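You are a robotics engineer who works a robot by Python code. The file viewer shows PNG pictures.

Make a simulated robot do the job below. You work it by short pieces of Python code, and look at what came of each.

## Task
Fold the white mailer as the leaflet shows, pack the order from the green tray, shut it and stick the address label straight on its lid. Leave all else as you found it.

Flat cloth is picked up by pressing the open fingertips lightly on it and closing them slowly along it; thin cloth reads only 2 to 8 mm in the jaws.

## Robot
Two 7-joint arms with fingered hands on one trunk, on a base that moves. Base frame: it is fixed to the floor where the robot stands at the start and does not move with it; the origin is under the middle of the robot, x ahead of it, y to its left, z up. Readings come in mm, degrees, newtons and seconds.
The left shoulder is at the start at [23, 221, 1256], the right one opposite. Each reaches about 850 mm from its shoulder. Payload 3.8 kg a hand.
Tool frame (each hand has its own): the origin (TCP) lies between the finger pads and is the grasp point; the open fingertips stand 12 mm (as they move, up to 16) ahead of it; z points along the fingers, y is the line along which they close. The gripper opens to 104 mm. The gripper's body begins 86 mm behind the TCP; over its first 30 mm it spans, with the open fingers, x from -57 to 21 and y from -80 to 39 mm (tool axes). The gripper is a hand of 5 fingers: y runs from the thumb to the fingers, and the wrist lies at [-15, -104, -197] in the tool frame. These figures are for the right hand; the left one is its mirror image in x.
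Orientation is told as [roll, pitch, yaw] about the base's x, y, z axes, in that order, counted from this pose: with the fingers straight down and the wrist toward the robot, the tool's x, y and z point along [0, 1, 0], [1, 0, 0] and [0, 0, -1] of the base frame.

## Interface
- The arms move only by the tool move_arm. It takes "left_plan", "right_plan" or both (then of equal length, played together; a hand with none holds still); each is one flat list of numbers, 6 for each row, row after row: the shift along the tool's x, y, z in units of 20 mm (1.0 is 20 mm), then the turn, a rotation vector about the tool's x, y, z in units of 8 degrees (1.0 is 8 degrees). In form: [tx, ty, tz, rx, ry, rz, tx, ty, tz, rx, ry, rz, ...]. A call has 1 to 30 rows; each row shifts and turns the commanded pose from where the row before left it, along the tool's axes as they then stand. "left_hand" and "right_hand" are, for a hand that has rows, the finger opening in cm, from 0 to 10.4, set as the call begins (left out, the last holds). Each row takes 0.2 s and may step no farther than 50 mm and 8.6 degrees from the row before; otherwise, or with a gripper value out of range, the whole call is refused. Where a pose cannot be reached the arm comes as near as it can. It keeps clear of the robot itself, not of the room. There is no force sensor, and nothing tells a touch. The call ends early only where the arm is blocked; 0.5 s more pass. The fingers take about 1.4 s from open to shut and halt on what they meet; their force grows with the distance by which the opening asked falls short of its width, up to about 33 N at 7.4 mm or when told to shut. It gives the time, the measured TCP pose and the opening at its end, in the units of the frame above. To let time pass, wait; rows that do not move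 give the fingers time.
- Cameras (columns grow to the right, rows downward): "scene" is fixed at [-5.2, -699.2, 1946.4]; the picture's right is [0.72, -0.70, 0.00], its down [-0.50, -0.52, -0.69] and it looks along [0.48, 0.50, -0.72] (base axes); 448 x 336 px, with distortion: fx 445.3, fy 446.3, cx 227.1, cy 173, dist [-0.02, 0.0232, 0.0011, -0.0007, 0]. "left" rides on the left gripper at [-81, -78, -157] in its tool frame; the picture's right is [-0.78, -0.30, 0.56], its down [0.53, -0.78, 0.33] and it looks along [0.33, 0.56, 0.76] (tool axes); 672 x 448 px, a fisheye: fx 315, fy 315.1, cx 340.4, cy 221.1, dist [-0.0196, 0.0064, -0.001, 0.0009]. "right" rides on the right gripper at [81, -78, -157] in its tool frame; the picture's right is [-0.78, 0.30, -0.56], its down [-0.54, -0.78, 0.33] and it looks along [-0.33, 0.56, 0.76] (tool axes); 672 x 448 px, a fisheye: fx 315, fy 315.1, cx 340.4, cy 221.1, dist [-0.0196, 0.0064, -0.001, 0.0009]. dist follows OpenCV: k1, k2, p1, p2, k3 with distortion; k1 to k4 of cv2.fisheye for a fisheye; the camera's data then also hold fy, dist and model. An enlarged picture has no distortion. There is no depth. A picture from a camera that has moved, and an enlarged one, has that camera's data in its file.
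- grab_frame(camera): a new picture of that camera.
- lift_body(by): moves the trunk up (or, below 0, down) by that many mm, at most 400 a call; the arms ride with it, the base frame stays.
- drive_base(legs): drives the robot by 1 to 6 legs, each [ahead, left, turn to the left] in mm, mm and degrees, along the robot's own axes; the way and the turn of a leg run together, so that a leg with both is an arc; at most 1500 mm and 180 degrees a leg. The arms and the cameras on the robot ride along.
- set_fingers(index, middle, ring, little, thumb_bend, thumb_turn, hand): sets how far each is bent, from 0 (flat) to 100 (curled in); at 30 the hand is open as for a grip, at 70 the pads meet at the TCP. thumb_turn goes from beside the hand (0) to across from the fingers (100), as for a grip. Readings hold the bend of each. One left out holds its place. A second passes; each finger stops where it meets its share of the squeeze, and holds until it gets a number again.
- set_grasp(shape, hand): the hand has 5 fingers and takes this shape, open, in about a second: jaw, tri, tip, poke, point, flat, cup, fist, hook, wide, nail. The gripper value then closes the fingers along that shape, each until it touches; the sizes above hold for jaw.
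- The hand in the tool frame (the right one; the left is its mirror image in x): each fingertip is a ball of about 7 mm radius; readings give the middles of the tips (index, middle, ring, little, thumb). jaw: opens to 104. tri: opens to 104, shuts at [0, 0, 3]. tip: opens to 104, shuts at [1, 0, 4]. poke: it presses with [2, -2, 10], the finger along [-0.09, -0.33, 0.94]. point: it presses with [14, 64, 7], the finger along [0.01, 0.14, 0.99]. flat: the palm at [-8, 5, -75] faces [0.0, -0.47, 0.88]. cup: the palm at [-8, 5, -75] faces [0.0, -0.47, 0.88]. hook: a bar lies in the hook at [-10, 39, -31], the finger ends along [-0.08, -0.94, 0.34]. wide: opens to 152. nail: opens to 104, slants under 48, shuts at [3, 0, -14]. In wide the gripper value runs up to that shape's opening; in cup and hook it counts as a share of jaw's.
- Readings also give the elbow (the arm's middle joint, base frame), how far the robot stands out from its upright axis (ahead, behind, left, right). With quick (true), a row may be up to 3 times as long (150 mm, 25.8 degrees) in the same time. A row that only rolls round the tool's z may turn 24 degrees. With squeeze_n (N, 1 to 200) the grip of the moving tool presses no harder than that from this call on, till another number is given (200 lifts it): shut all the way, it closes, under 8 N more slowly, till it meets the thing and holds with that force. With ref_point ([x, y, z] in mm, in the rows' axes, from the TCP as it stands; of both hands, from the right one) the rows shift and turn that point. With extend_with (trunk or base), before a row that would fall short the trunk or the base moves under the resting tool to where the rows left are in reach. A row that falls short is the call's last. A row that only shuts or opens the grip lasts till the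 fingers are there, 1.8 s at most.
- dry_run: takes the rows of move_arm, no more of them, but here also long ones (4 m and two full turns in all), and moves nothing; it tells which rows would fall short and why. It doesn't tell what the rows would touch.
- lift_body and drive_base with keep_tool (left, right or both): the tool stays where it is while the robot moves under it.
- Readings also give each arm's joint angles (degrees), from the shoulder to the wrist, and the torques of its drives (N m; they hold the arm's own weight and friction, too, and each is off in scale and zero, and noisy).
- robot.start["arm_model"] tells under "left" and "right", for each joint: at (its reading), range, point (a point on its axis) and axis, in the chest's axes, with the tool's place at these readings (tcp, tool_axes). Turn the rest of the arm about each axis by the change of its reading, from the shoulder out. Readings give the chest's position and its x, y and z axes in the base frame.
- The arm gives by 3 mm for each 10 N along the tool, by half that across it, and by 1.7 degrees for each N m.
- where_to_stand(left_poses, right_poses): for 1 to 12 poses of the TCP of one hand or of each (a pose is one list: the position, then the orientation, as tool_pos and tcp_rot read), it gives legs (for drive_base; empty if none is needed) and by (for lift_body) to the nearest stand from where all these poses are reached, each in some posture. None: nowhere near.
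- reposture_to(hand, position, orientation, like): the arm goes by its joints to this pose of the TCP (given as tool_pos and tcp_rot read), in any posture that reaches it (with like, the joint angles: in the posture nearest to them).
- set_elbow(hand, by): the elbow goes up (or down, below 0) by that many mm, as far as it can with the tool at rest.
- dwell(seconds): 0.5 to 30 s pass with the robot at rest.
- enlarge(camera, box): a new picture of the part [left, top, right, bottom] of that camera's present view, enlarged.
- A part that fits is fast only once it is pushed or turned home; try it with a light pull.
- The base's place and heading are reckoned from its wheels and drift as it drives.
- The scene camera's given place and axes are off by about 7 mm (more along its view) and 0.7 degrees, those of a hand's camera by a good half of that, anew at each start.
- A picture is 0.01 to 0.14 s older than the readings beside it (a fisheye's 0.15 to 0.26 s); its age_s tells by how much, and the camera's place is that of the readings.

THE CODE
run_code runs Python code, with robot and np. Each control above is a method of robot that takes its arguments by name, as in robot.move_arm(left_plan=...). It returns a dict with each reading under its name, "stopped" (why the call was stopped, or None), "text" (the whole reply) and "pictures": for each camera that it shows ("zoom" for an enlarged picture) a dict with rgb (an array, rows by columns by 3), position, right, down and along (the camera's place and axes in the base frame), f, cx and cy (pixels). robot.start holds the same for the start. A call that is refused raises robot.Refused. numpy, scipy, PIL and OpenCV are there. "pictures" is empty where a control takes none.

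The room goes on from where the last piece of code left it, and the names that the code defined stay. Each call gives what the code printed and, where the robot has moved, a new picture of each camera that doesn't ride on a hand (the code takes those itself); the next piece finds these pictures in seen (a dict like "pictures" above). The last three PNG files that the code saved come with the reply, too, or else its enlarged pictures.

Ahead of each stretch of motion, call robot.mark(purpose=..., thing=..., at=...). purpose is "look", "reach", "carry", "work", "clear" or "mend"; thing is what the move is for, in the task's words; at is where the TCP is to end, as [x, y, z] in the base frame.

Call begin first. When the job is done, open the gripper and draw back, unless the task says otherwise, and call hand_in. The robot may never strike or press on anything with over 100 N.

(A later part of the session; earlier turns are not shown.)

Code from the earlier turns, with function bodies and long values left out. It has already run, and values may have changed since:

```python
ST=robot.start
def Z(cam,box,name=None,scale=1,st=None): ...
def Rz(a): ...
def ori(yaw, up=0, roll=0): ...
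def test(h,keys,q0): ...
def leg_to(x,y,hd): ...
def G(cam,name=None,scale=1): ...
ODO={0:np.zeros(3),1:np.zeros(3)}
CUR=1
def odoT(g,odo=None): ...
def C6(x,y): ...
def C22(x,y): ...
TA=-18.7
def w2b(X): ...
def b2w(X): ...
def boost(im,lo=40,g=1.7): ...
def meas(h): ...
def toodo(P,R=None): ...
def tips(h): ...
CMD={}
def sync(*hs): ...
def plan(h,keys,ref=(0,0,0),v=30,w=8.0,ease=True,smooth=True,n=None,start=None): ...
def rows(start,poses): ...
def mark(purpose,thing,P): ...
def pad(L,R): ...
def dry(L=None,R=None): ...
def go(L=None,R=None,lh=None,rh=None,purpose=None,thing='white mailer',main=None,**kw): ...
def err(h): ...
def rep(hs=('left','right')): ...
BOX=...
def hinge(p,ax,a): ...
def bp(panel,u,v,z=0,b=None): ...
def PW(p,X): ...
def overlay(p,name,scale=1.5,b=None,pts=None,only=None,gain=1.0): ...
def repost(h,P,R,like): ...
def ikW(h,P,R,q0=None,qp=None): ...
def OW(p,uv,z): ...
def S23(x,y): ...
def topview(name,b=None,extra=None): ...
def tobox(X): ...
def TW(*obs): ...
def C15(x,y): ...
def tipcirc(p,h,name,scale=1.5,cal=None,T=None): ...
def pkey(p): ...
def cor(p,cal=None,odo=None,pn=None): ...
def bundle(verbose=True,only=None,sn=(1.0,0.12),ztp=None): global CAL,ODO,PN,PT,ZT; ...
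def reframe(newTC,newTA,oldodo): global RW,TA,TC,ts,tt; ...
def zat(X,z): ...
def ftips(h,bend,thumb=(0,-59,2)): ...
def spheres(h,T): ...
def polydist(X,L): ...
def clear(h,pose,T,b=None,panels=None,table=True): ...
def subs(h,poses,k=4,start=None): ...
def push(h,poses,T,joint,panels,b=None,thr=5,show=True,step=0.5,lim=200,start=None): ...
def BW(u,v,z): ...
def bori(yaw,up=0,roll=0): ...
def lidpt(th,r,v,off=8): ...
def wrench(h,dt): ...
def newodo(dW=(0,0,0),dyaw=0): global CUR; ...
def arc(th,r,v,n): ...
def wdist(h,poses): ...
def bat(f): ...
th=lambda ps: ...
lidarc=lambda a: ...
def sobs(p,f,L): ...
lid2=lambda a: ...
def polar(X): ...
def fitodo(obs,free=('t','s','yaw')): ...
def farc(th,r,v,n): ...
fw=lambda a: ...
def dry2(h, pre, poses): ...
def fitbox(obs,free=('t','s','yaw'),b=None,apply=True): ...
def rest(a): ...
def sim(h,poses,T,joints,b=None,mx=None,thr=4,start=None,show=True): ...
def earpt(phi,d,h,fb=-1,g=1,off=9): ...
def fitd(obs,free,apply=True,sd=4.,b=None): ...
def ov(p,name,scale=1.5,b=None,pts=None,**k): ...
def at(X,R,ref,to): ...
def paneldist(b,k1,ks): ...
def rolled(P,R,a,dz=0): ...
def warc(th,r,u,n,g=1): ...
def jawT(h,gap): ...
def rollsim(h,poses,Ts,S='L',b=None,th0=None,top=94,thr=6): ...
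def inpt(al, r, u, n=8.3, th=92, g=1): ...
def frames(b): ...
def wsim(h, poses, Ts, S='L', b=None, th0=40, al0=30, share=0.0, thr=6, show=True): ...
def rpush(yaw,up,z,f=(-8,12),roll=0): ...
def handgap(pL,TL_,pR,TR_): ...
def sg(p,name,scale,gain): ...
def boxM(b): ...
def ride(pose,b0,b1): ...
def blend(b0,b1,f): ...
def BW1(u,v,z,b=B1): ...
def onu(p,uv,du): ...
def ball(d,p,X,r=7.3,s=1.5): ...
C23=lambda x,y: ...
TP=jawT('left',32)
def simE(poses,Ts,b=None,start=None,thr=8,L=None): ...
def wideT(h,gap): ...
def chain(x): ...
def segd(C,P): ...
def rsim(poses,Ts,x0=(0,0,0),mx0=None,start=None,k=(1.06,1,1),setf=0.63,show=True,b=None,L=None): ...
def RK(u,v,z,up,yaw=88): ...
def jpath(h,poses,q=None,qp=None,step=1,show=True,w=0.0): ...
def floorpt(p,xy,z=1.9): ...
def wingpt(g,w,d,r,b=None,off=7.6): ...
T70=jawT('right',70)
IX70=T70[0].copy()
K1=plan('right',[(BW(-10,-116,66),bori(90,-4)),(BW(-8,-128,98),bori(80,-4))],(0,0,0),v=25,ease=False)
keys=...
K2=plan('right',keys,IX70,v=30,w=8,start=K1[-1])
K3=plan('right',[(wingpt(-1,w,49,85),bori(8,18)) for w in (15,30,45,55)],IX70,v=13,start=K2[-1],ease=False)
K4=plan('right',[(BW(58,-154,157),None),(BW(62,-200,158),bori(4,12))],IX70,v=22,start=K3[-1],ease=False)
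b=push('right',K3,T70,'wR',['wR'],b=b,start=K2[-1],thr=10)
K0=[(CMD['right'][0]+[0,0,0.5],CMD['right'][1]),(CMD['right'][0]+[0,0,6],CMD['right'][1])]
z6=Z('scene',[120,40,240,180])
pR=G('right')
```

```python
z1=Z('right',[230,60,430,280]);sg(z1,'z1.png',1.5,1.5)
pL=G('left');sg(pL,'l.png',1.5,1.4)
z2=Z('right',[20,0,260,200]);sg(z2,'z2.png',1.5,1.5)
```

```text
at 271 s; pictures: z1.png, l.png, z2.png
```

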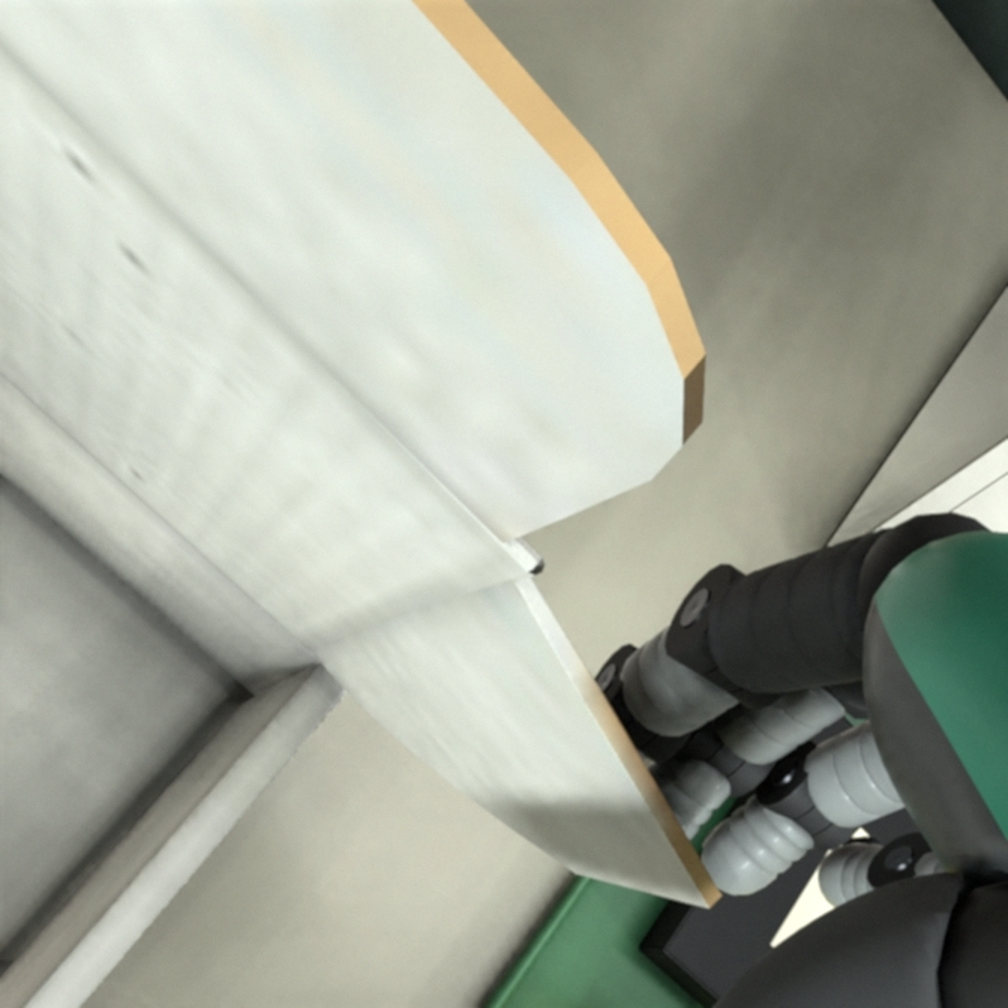

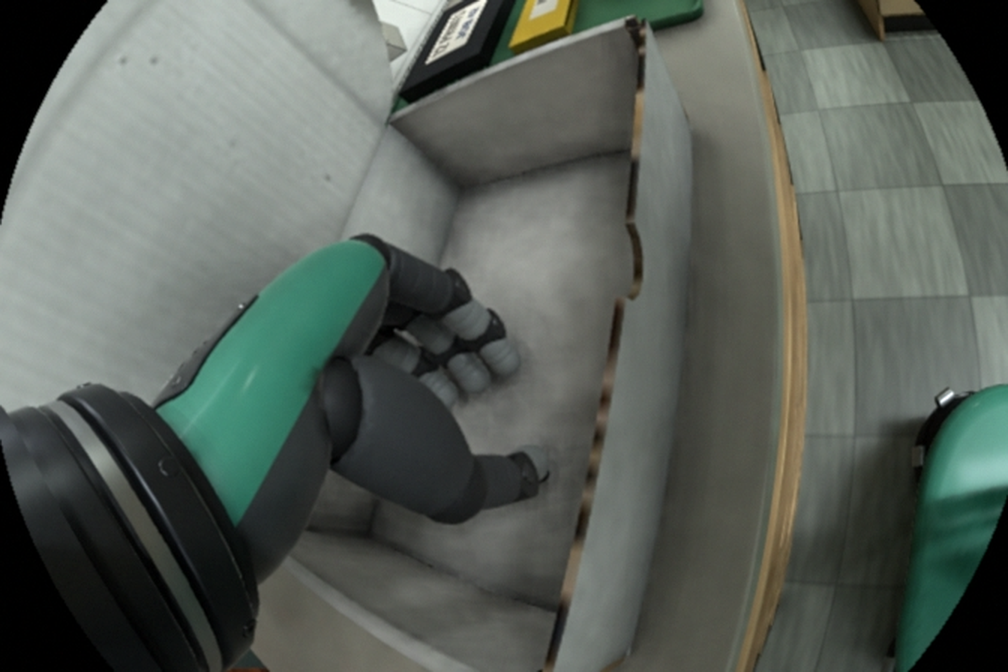

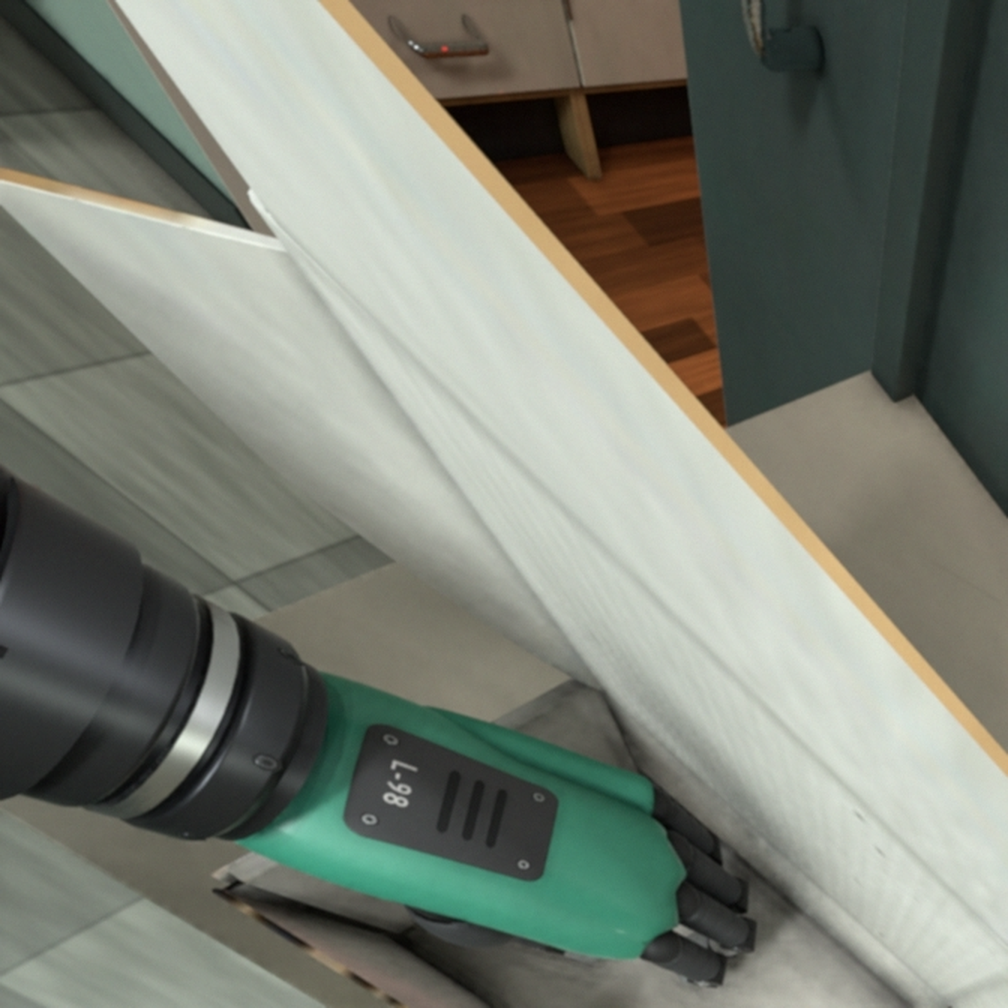

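```python
obs=sobs(z1,C15,[(535,572,'lid',290,-106),(514,541,'tuck',290,-101),(714,903,'wR',263,-166),(580,876,'wR',209,-166),(247,693,'B',75,-110),(343,692,'oR',76.5,-188)])
obs+=sobs(z2,C15,[(253,193,'lid',290,106),(283,245,'wL',283,106),(214,880,'oL',-76.5,188),(217,893,'F',-144,114)])
obs+=sobs(pL,C15,[(630,18,'oR',-76.5,-188),(690,127,'oR',-76.5,-117.5),(644,26,'F',-144,-114)])
b=fitd(obs,['t','s','yaw','B','lid','wR','F'],apply=False,b=dict(BOX,lid=15,wR=20))
ov(z1,'z1o.png',1.5,b=b)
print(clear('left',meas('left'),TP,b,['lid','wL','tuck']))
```

```text
{'t': 105.1, 's': -245.2, 'yaw': -0.8, 'B': 93.4, 'lid': 2.5, 'wR': 7.0, 'F': 86.8} hand offsets {'left': array([-1.8,  0.3,  2.6]), 'right': array([ 1.8, -0.3,  0.2])} res [1.3 3.7 2.7 0.6 4.8 7.1 1.8 4.1 4.6 2.6 2.5 0.6 2.4]
{'lid': (15.4, 'little', [137, 26, 24]), 'wL': (22.0, 'wrist', [288, 188, 51]), 'tuck': (60.7, 'wrist', [288, 152, 85]), 'table': (3.7, 'thumb')}
at 271 s; pictures: z1o.png
```

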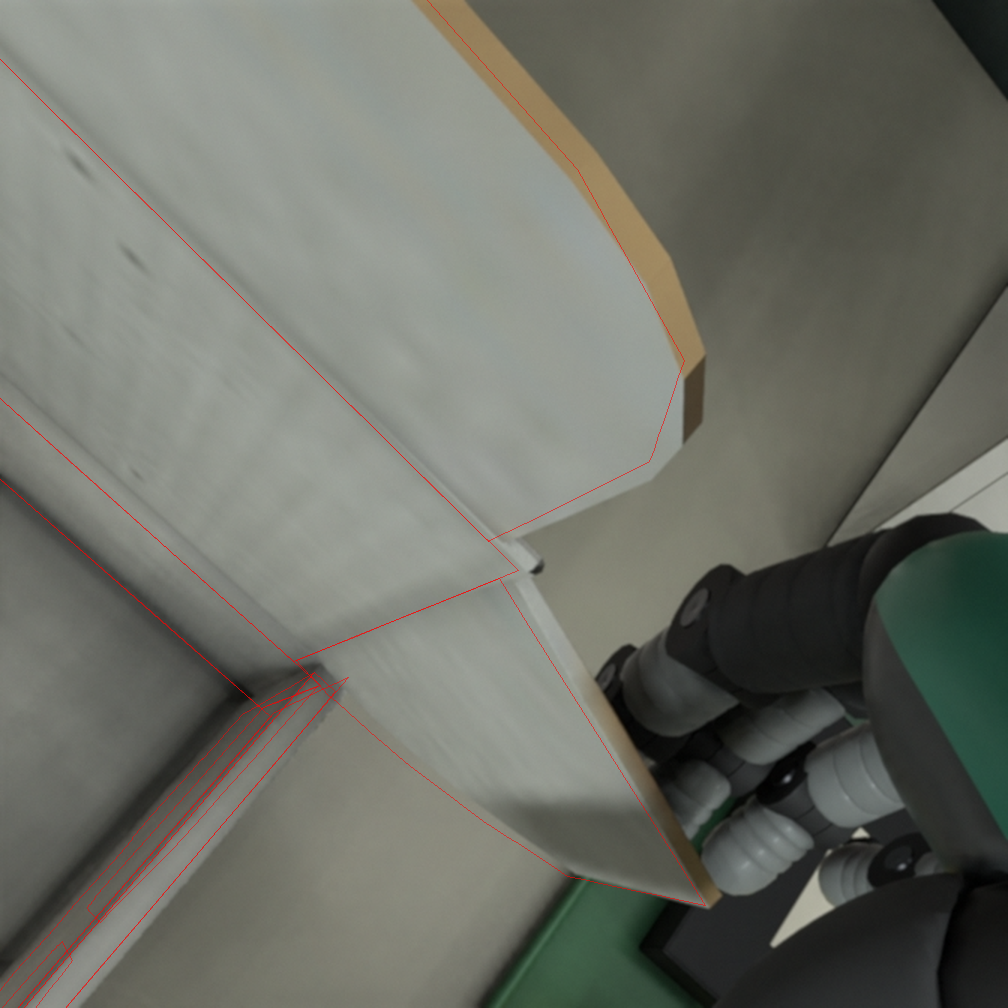

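```python
BOX.update(t=106,s=-245.2,yaw=-0.6,B=93,lid=2.5,wR=7)
print(np.round(tobox(tips('right')),1))
K3=plan('right',[(wingpt(-1,w,d,85,b=dict(BOX,lid=l)),bori(y,18)) for w,d,l,y in ((20,40,4.5,10),(38,42,7,14),(55,43,9,18))],IX70,v=11,ease=False)
for ps in K3: print(np.round(tobox(ps[0]+ps[1]@IX70)),handgap(CMD['left'],TP,ps,T70))
print(clear('right',K3[-1],T70,dict(BOX,lid=9,wR=55),['wR','lid','tuck']))
go(None,K3,purpose='work',thing="white mailer: lid's right wing")
z1=Z('right',[200,40,430,280]);ov(z1,'z1.png',1.5,b=dict(BOX,lid=9,wR=55),gain=1.4)
z6=Z('scene',[120,40,240,180]);ov(z6,'z6.png',2.3,b=dict(BOX,lid=9,wR=55))
```

```text
[[  58.5 -141.2  156.7]
 [  60.9 -157.9  156.5]
 [  64.1 -174.8  159.4]
 [  71.3 -188.9  172.7]
 [ -20.9 -160.   184.5]]
[  52. -145.  154.] (165, 'palm', 'index')
[  42. -144.  152.] (160, 'palm', 'index')
[  32. -141.  150.] (155, 'palm', 'index')
[  23. -136.  148.] (147, 'palm', 'index')
{'wR': (-0.5, 'index', [227, -147, -8]), 'lid': (13.1, 'index', [259, -129, 5]), 'tuck': (19.2, 'palm', [308, -134, 12]), 'table': (139.8, 'middle')}
at 272 s; pictures: scene, z1.png, z6.png
```

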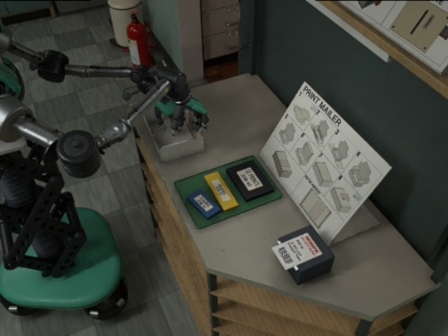

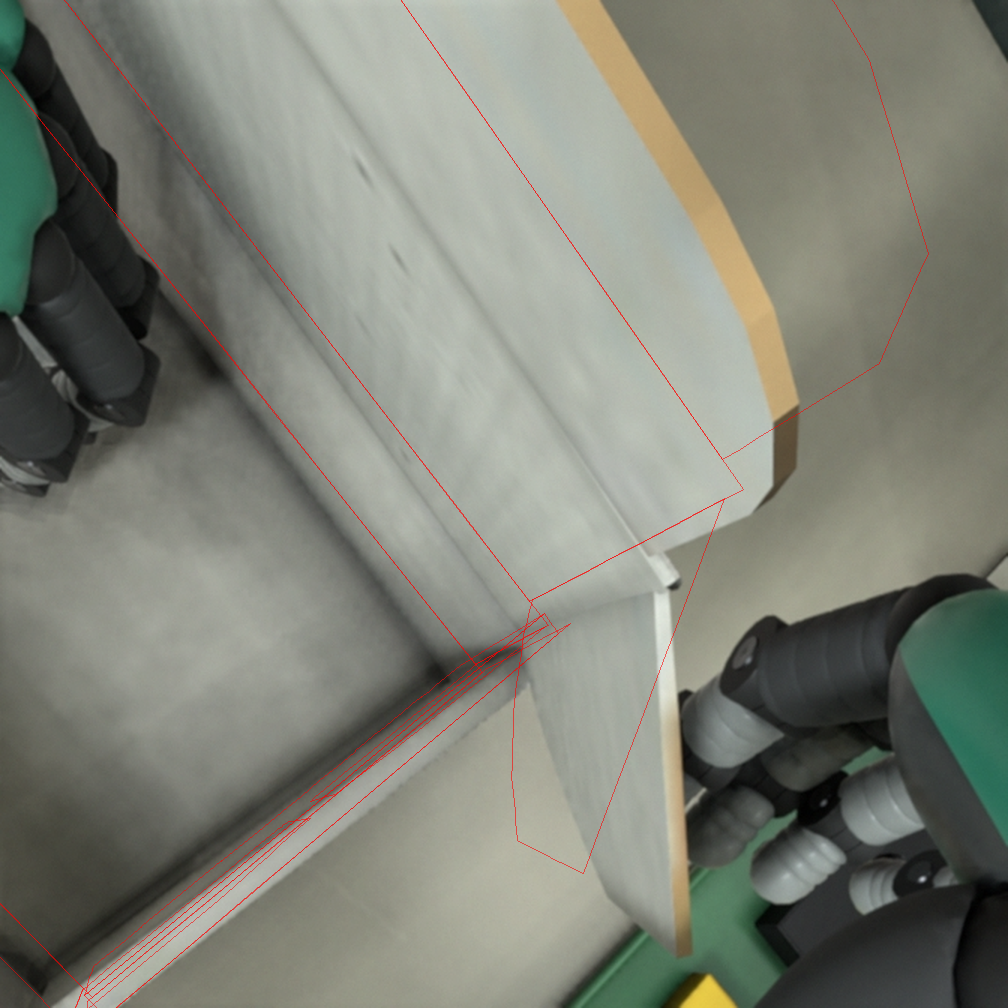

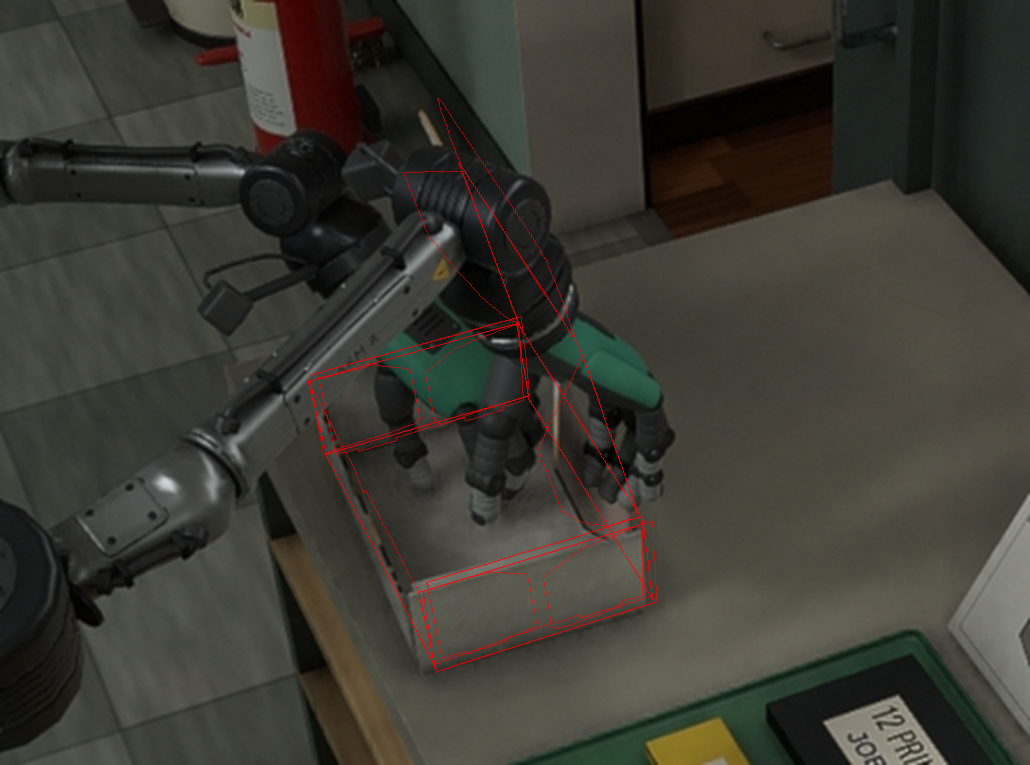

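```python
pL=G('left');sg(pL,'l.png',1.5,1.4)
z2=Z('right',[0,150,260,400]);sg(z2,'z2.png',1.5,1.5)
obs=sobs(z1,C15,[(673,587,'lid',290,-106),(650,553,'tuck',290,-101),(684,955,'wR',263,-166),(610,897,'wR',209,-166),(527,688,'oR',76.5,-188)])
obs+=sobs(z6,C23,[(418,668,'oR',-76.5,-117.5),(636,612,'oR',76.5,-117.5),(312,378,'oL',-76.5,188)])
b=fitd(obs,['t','s','yaw','lid','wR'],apply=False,b=dict(BOX,lid=15,wR=20,yaw=-4))
ov(z1,'z1o.png',1.5,b=b)
print(clear('left',meas('left'),TP,b,['lid','wL','tuck']));rep()
```

```text
{'t': 100.7, 's': -245.2, 'yaw': -4.2, 'lid': 8.2, 'wR': 23.2} hand offsets {'right': array([7.4, 0.2, 9. ])} res [1.5 1.2 2.6 6.6 1.5 2.2 2.3 3.2]
{'lid': (15.6, 'little', [140, 30, 25]), 'wL': (20.8, 'wrist', [297, 183, 45]), 'tuck': (54.0, 'wrist', [297, 151, 78]), 'table': (4.6, 'thumb')}
t 272.0 stopped None chest [208.9, 614.8, 1258.0]
left W [  94.7 -212.3   15.5] [  0.   -2.3 -56.9] err [-2.7 -2.3  6.5] [0.2 0.1 0. ] gap 34.0 bend [58.0, 58.0, 58.0, 58.0, 58.0, 100.0]
   q [42.4, 1.3, -45.0, 67.6, 40.4, -59.3, -19.6] tq [8.15, -1.11, 1.45, 0.31, -0.78, 0.18, -0.18]
   tipsW [[102.6, -235.0, 12.9], [116.7, -226.1, 12.8], [131.3, -216.5, 17.0], [143.1, -209.4, 28.6], [78.4, -191.9, 11.4]]
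right W [  92.8 -404.3  161.4] [ 0.2 17.9 17.4] err [ 0.1 -5.4 -2.5] [ 0.2 -0.  -0. ] gap 67.5 bend [44.0, 43.0, 43.0, 44.0, 44.0, 99.0]
   q [65.1, 54.8, -56.7, 89.1, 70.6, -81.0, 11.6] tq [13.72, 1.33, 5.9, 3.17, 0.72, -0.13, 0.01]
   tipsW [[127.5, -388.1, 146.1], [133.0, -402.4, 143.9], [138.8, -418.6, 146.7], [148.1, -431.5, 160.0], [52.6, -417.0, 171.9]]
at 272 s; pictures: l.png, z2.png, z1o.png
```

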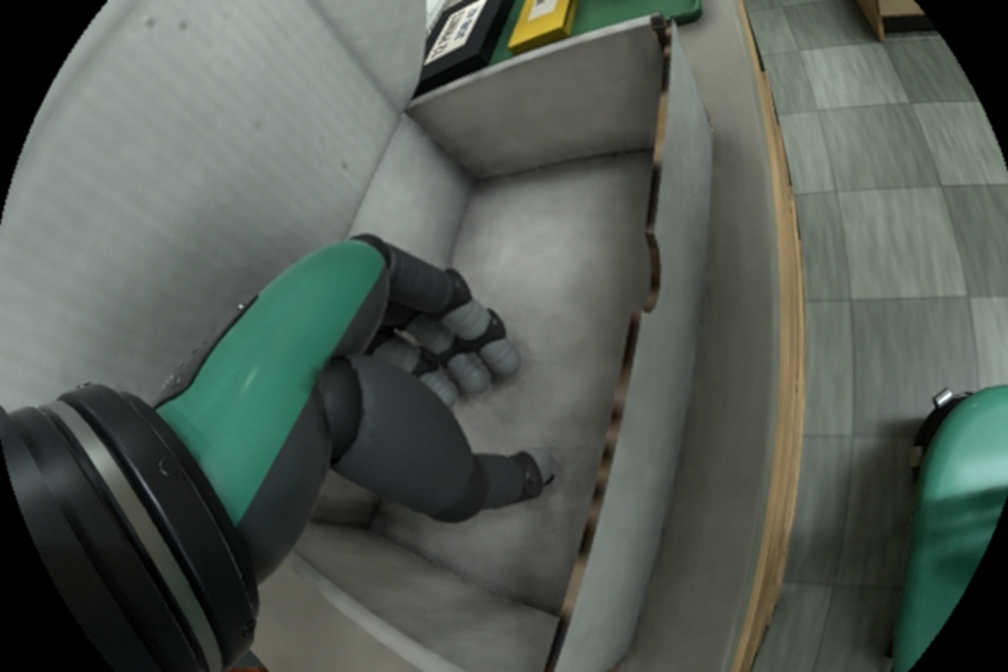

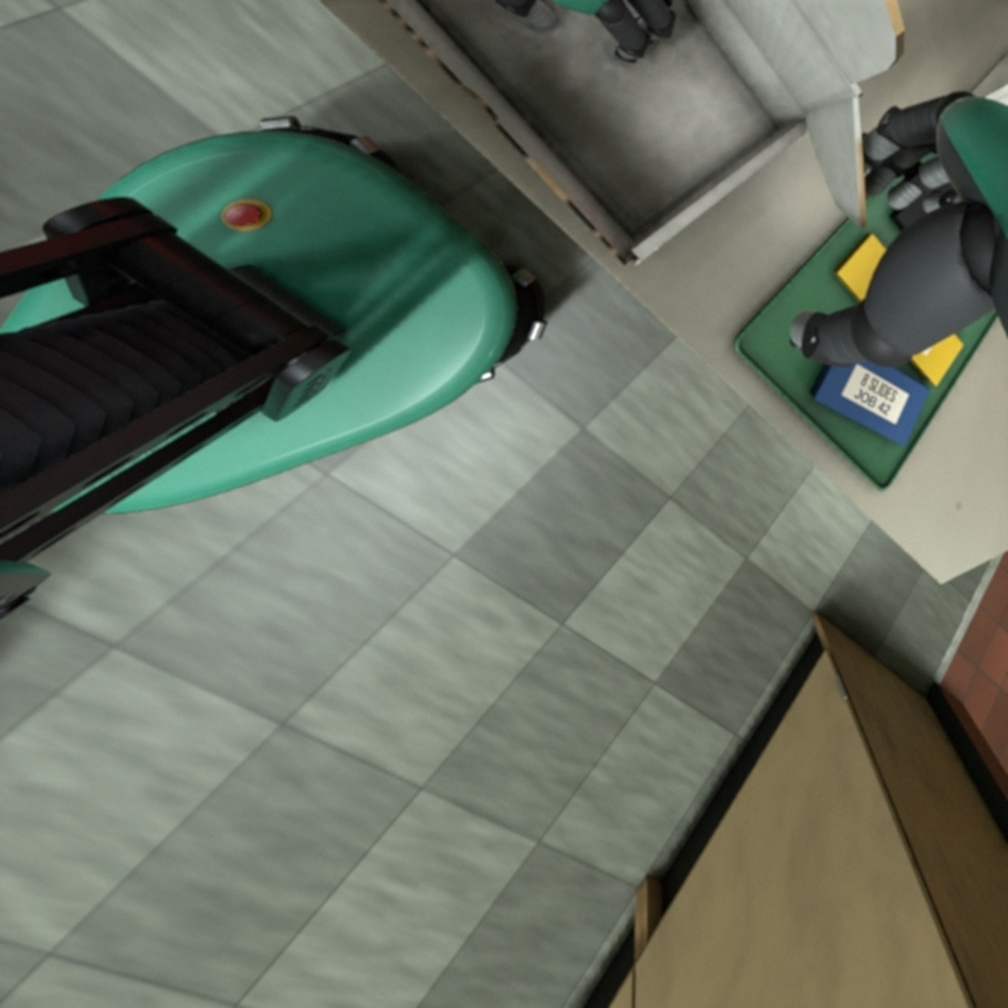

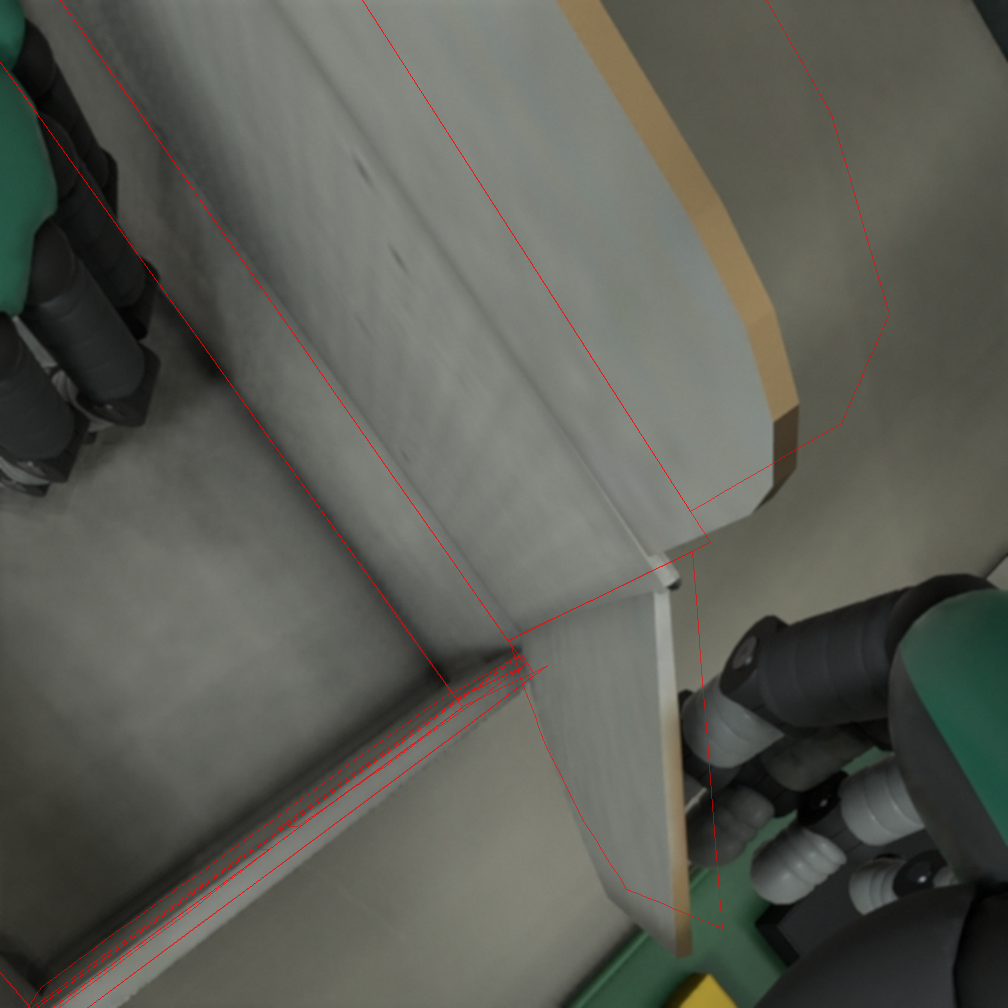

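```python
BOX.update(t=100.7,s=-245.2,yaw=-4.2,lid=10,wR=23)
p0=CMD['right'][0]+CMD['right'][1]@IX70
print(tobox(tips('right')[0]),tobox(p0))
K3=plan('right',[(p0+Rz(-4.2)@[-4,8,-1],Rz(3)@CMD['right'][1]),(p0+Rz(-4.2)@[-6,15,-1],Rz(6)@CMD['right'][1])],IX70,v=5,ease=False)
Lp=plan('left',[(CMD['left'][0]+[0,0,-4],None)],(0,0,0),v=4,ease=False)
go(Lp,K3,purpose='work',thing="white mailer: lid's right wing",main='right')
z1=Z('right',[200,40,430,280]);ov(z1,'z1.png',1.5,b=dict(BOX,lid=9,wR=50),gain=1.4)
z6=Z('scene',[120,40,240,180]);ov(z6,'z6.png',2.3,b=dict(BOX,lid=9,wR=50))
rep(['right']);print(tobox(tips('right')[0]))
```

```text
[  37.2 -140.5  146.1] [  37.1 -134.   147.5]
t 273.3 stopped None chest [207.2, 614.0, 1258.8]
right W [  90.  -392.8  160.5] [-0.1 18.1 23. ] err [ 0.2 -5.8 -2.4] [-0.1  0.1 -0.3] gap 69.2 bend [44.0, 43.0, 43.0, 44.0, 44.0, 99.0]
   q [65.1, 53.9, -56.8, 89.4, 71.7, -81.2, 6.9] tq [14.4, -0.16, 5.94, 3.86, 0.99, 0.6, 0.14]
   tipsW [[122.2, -373.0, 144.1], [129.9, -387.1, 142.9], [137.2, -402.7, 145.8], [147.7, -414.4, 159.1], [51.3, -409.4, 171.1]]
[  30.8 -125.8  144.1]
at 273 s; pictures: scene, z1.png, z6.png
```

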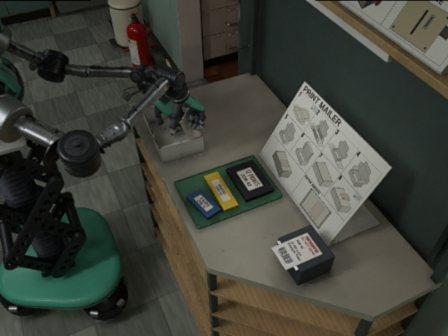

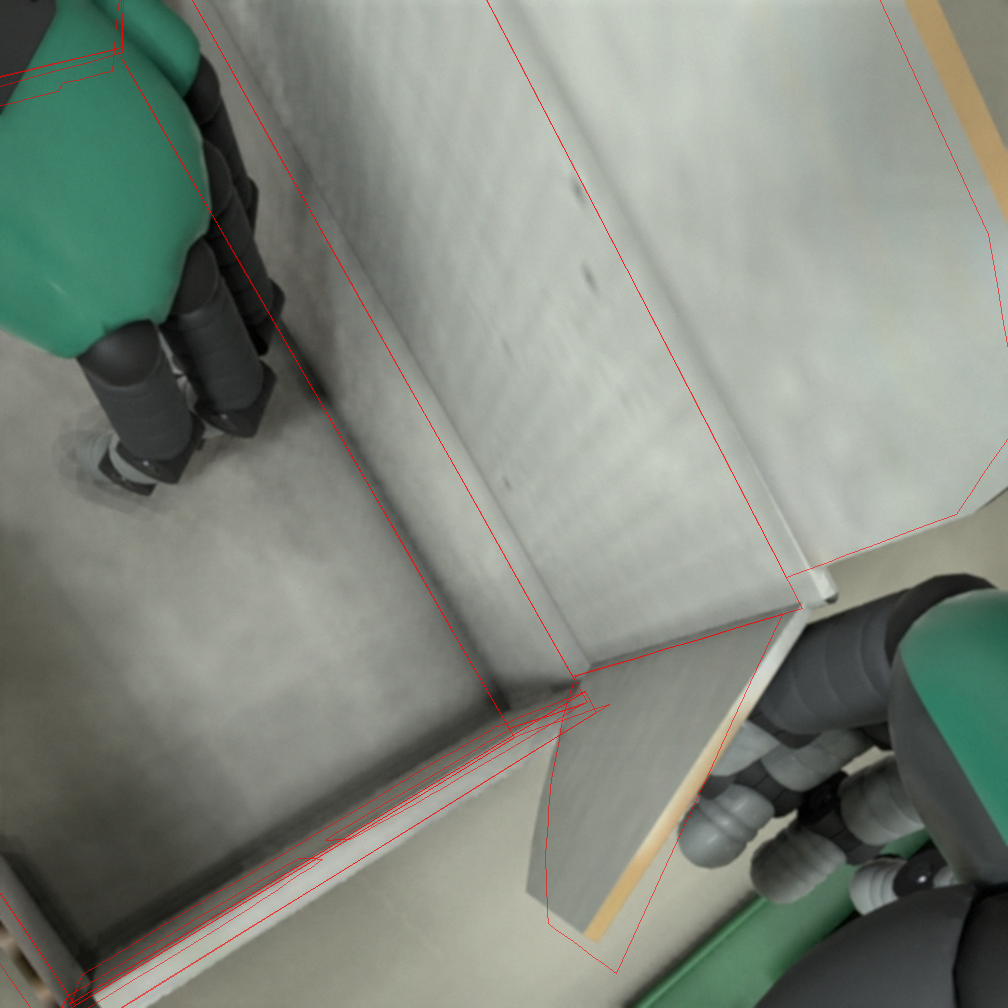

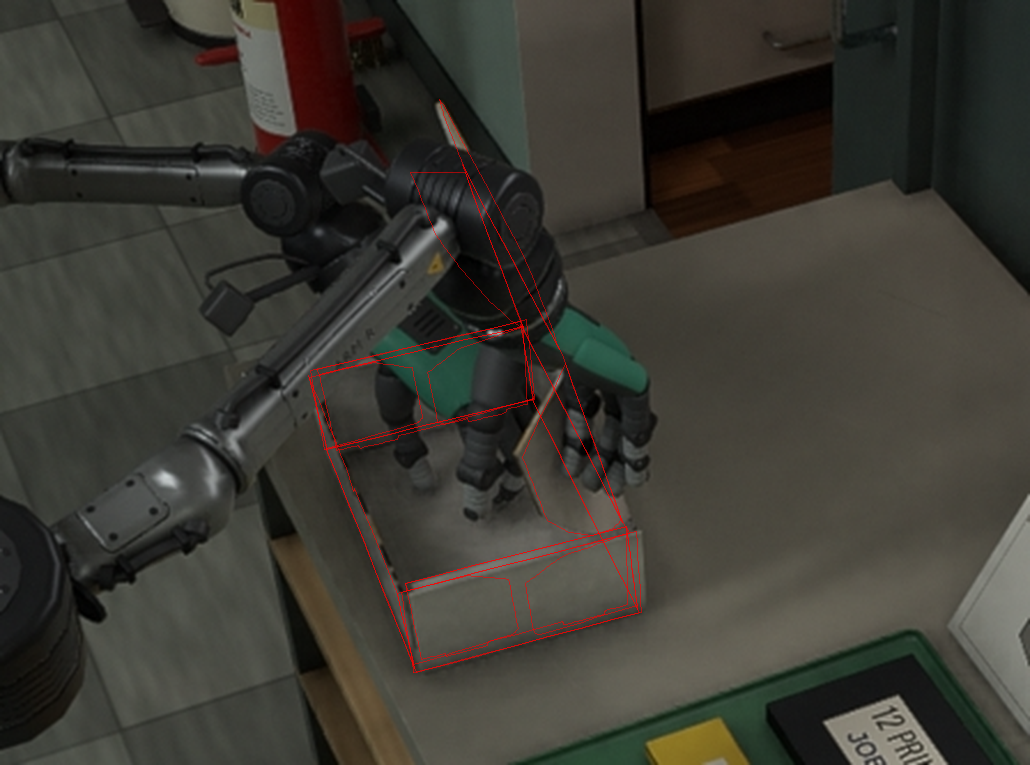

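```python
BOX.update(lid=9,wR=35)
K4=plan('right',[(BW(40,-150,150),bori(22,18)),(BW(52,-185,152),bori(14,10)),(np.array([178,-440,150.]),ori(0,0))],IX70,v=24,w=7)
Lp=plan('left',[(BW(-14,34,40),None),(BW(-26,52,100),bori(-56,-4)),(BW(-32,130,125),bori(-58,-8)),(BW(-25,215,135),bori(-60,-10))],(0,0,0),v=34)
Lp,K4,n=pad(Lp,K4)
for a,b_ in zip(Lp,K4):
    print(np.round(tobox(a[0])),{k:v[:2] for k,v in clear('left',a,TP).items() if v[0]<16},{k:v[:2] for k,v in clear('right',b_,T70).items() if v[0]<12},handgap(a,TP,b_,T70)[0])
r=dry(Lp,K4)
pb=toodo(np.array([-400,-290,0.]));print(pb,OW if 0 else '',b2w(np.r_[ST['robot x, y, heading'][:2],850]))
Ro,to=odoT(CUR);print('odo',ODO[CUR]);leg=leg_to(pb[0],pb[1],TA-ODO[CUR][2]);print(leg)
```

```text
[-10.  34.  23.] {'base': (9.0, 'thumb'), 'B': (15.9, 'little'), 'lid': (15.5, 'little'), 'table': (11.7, 'thumb')} {'lid': (6.5, 'index'), 'wR': (-7.4, 'index')} 141
[-17.  35.  55.] {'lid': (15.7, 'little')} {'wR': (9.6, 'index')} 152
[-24.  44.  86.] {} {} 177
[-27.  66. 109.] {'lid': (15.2, 'little')} {} 196
[-29.  98. 119.] {'wL': (9.8, 'palm')} {} 205
[-32. 130. 125.] {'wL': (1.7, 'little')} {} 224
[-32. 163. 130.] {'wL': (-7.9, 'little')} {} 252
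[-28. 196. 134.] {'wL': (4.4, 'middle')} {} 280
[-25. 214. 135.] {'wL': (14.9, 'middle')} {} 296
dry 9 rows: every row is in reach
left fingertips at the last pose, as now bent (base frame): [[751.0, 501.0, 987.0], [768.0, 503.0, 986.0], [785.0, 506.0, 990.0], [799.0, 507.0, 1002.0], [750.0, 549.0, 978.0]]
right fingertips at the last pose, as now bent (base frame): [[706.0, 107.0, 997.0], [702.0, 91.0, 997.0], [697.0, 76.0, 1000.0], [693.0, 61.0, 1013.0], [625.0, 128.0, 999.0]]
[207.2 435.  850.7]  [-432.2 -118.3   -0.7]
odo [-4.1  0.8 -0.1]
[35.553240038168404, -171.2338823226263, -0.5461240077769354]
at 273 s; pictures: scene
```

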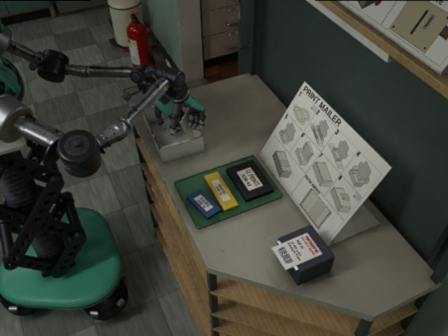

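```python
Lp=plan('left',[(BW(-15,34,45),None),(BW(-34,46,96),bori(-56,-4)),(BW(-62,125,112),bori(-58,-8)),(BW(-50,220,130),bori(-60,-10))],(0,0,0),v=34)
Lp,K4,n=pad(Lp,K4)
m=[min((v[0],k,v[1]) for k,v in clear('left',a,TP).items() if k not in('base','table')) for a in Lp];print(m)
r=dry(Lp,K4)
if 'every row' in r['text'] and min(m)[0]>10:
    go(Lp,K4,purpose='clear',thing='white mailer',main='right')
    z6=Z('scene',[120,40,240,180]);ov(z6,'z6.png',2.3,b=dict(BOX,lid=4,wR=35))
    pR=G('right');ov(pR,'r.png',1.5,b=dict(BOX,lid=4,wR=35));pL=G('left');ov(pL,'l.png',1.5,b=dict(BOX,lid=4,wR=35));rep()
```

```text
[(14.7, 'lid', 'little'), (16.0, 'lid', 'little'), (19.4, 'lid', 'little'), (26.5, 'F', 'thumb'), (20.6, 'pL', 'thumb'), (26.0, 'oL', 'thumb'), (24.2, 'wL', 'little'), (18.5, 'wL', 'little'), (27.2, 'wL', 'ring'), (35.4, 'wL', 'middle')]
dry 10 rows: every row is in reach
left fingertips at the last pose, as now bent (base frame): [[730.0, 515.0, 982.0], [747.0, 517.0, 981.0], [764.0, 520.0, 984.0], [778.0, 522.0, 997.0], [729.0, 563.0, 973.0]]
right fingertips at the last pose, as now bent (base frame): [[706.0, 107.0, 997.0], [702.0, 91.0, 997.0], [697.0, 76.0, 1000.0], [693.0, 61.0, 1013.0], [625.0, 128.0, 999.0]]
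t 276.4 stopped None chest [210.7, 614.2, 1259.2]
left W [ 65.9 -24.9 130.3] [ -0.1 -10.2 -64.4] err [-1.2 -1.4  0.3] [-0.2  0.  -0.2] gap 34.6 bend [58.0, 58.0, 58.0, 58.0, 56.0, 100.0]
   q [36.3, 34.0, -30.8, 99.1, 71.4, -69.7, -32.3] tq [12.89, 2.78, 6.14, 4.11, 0.43, 0.91, -0.05]
   tipsW [[70.8, -48.6, 130.9], [85.9, -41.7, 130.8], [101.4, -33.5, 134.9], [113.4, -26.6, 146.5], [55.9, -3.4, 124.0]]
right W [ 136.5 -450.8  150. ] [0.3 0.2 0. ] err [ 0.5 -4.8 -3.6] [0.3 0.2 0. ] gap 68.8 bend [43.0, 43.0, 43.0, 44.0, 44.0, 99.0]
   q [56.4, 62.6, -53.6, 94.2, 57.3, -61.6, 30.0] tq [13.73, 5.37, 7.28, 2.04, -0.37, 0.53, 0.09]
   tipsW [[179.2, -444.2, 145.5], [179.0, -461.0, 145.1], [178.7, -478.2, 148.0], [179.5, -493.3, 162.1], [93.2, -450.9, 147.2]]
at 276 s; pictures: scene, z6.png, r.png, l.png
```

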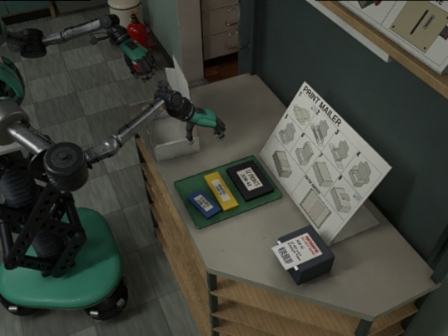

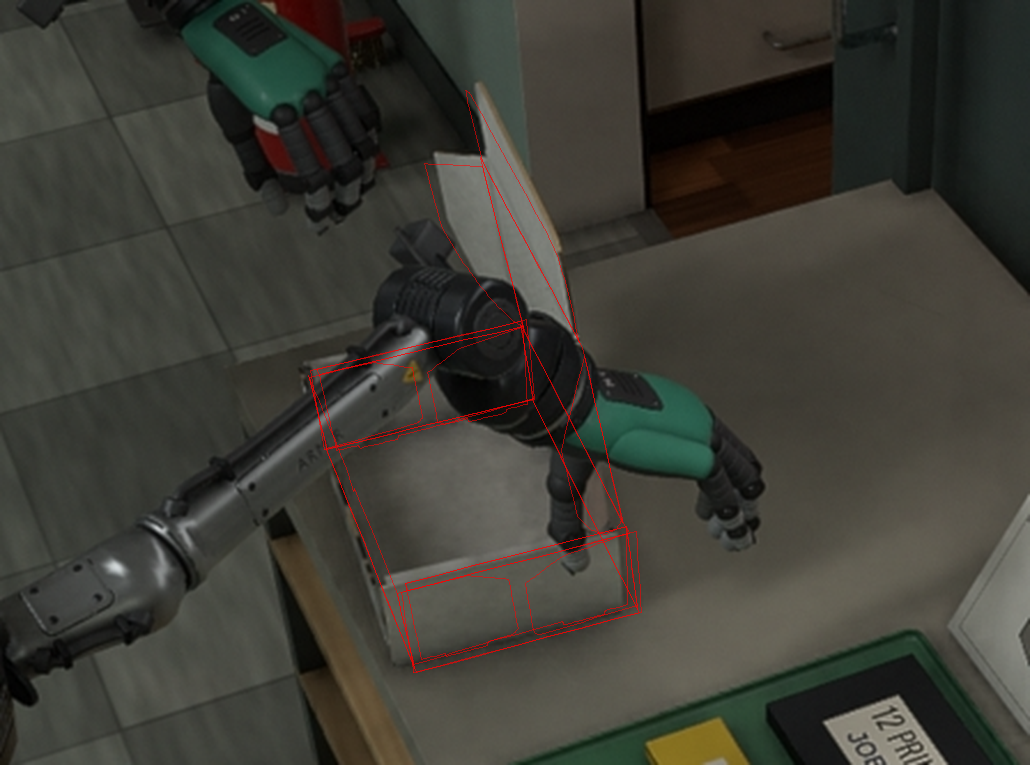

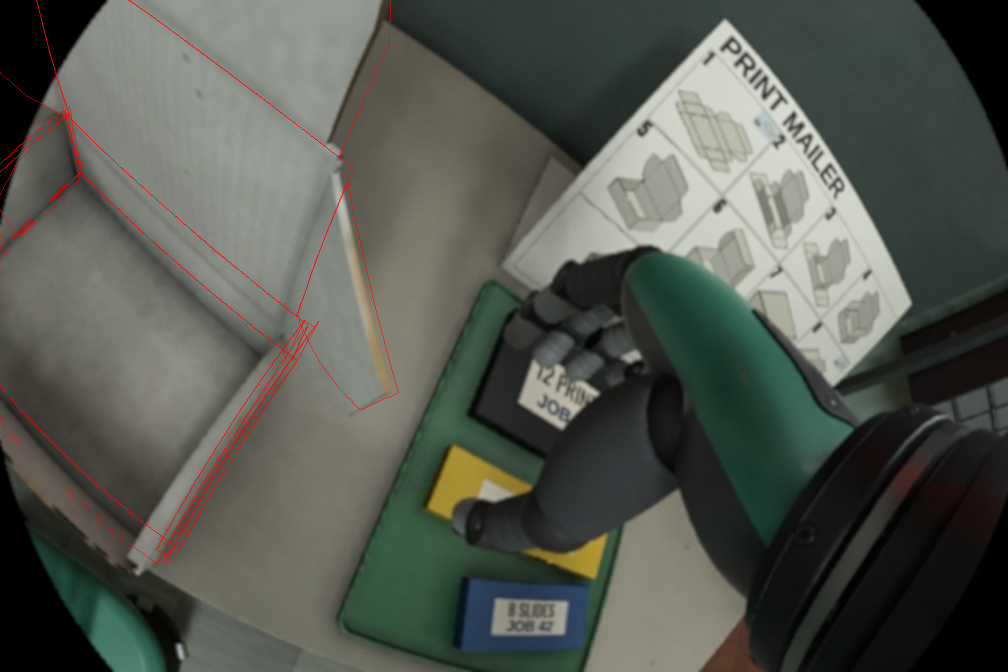

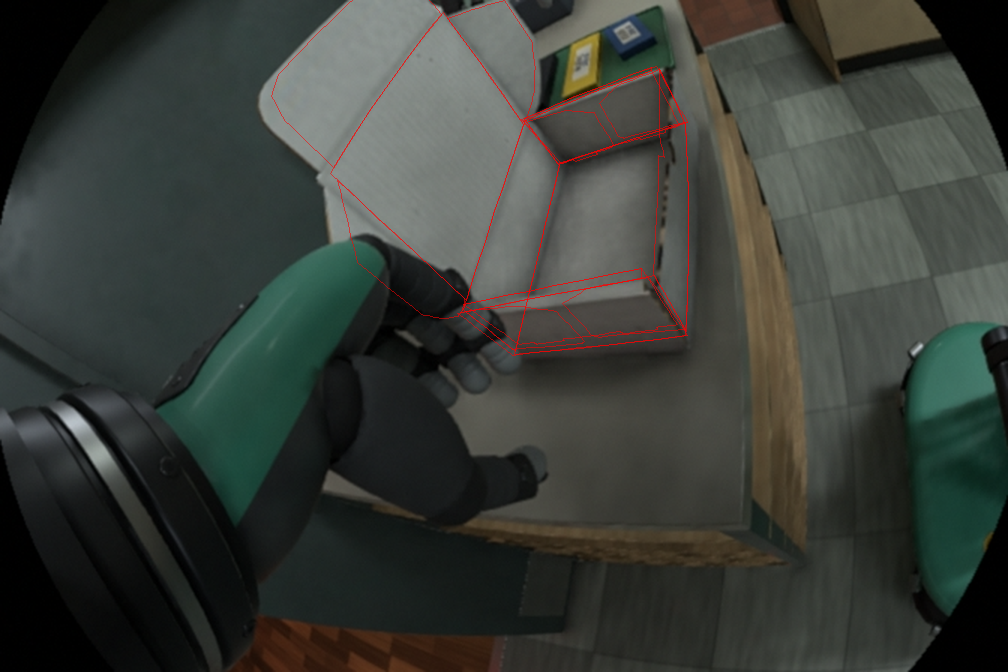

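```python
zl1=Z('left',[320,20,480,250]);sg(zl1,'zl1.png',1.5,1.7)
zl2=Z('left',[160,0,380,170]);sg(zl2,'zl2.png',1.5,1.4)
zr1=Z('right',[140,0,300,290]);sg(zr1,'zr1.png',1.5,1.5)
```

```text
at 276 s; pictures: zl1.png, zl2.png, zr1.png
```

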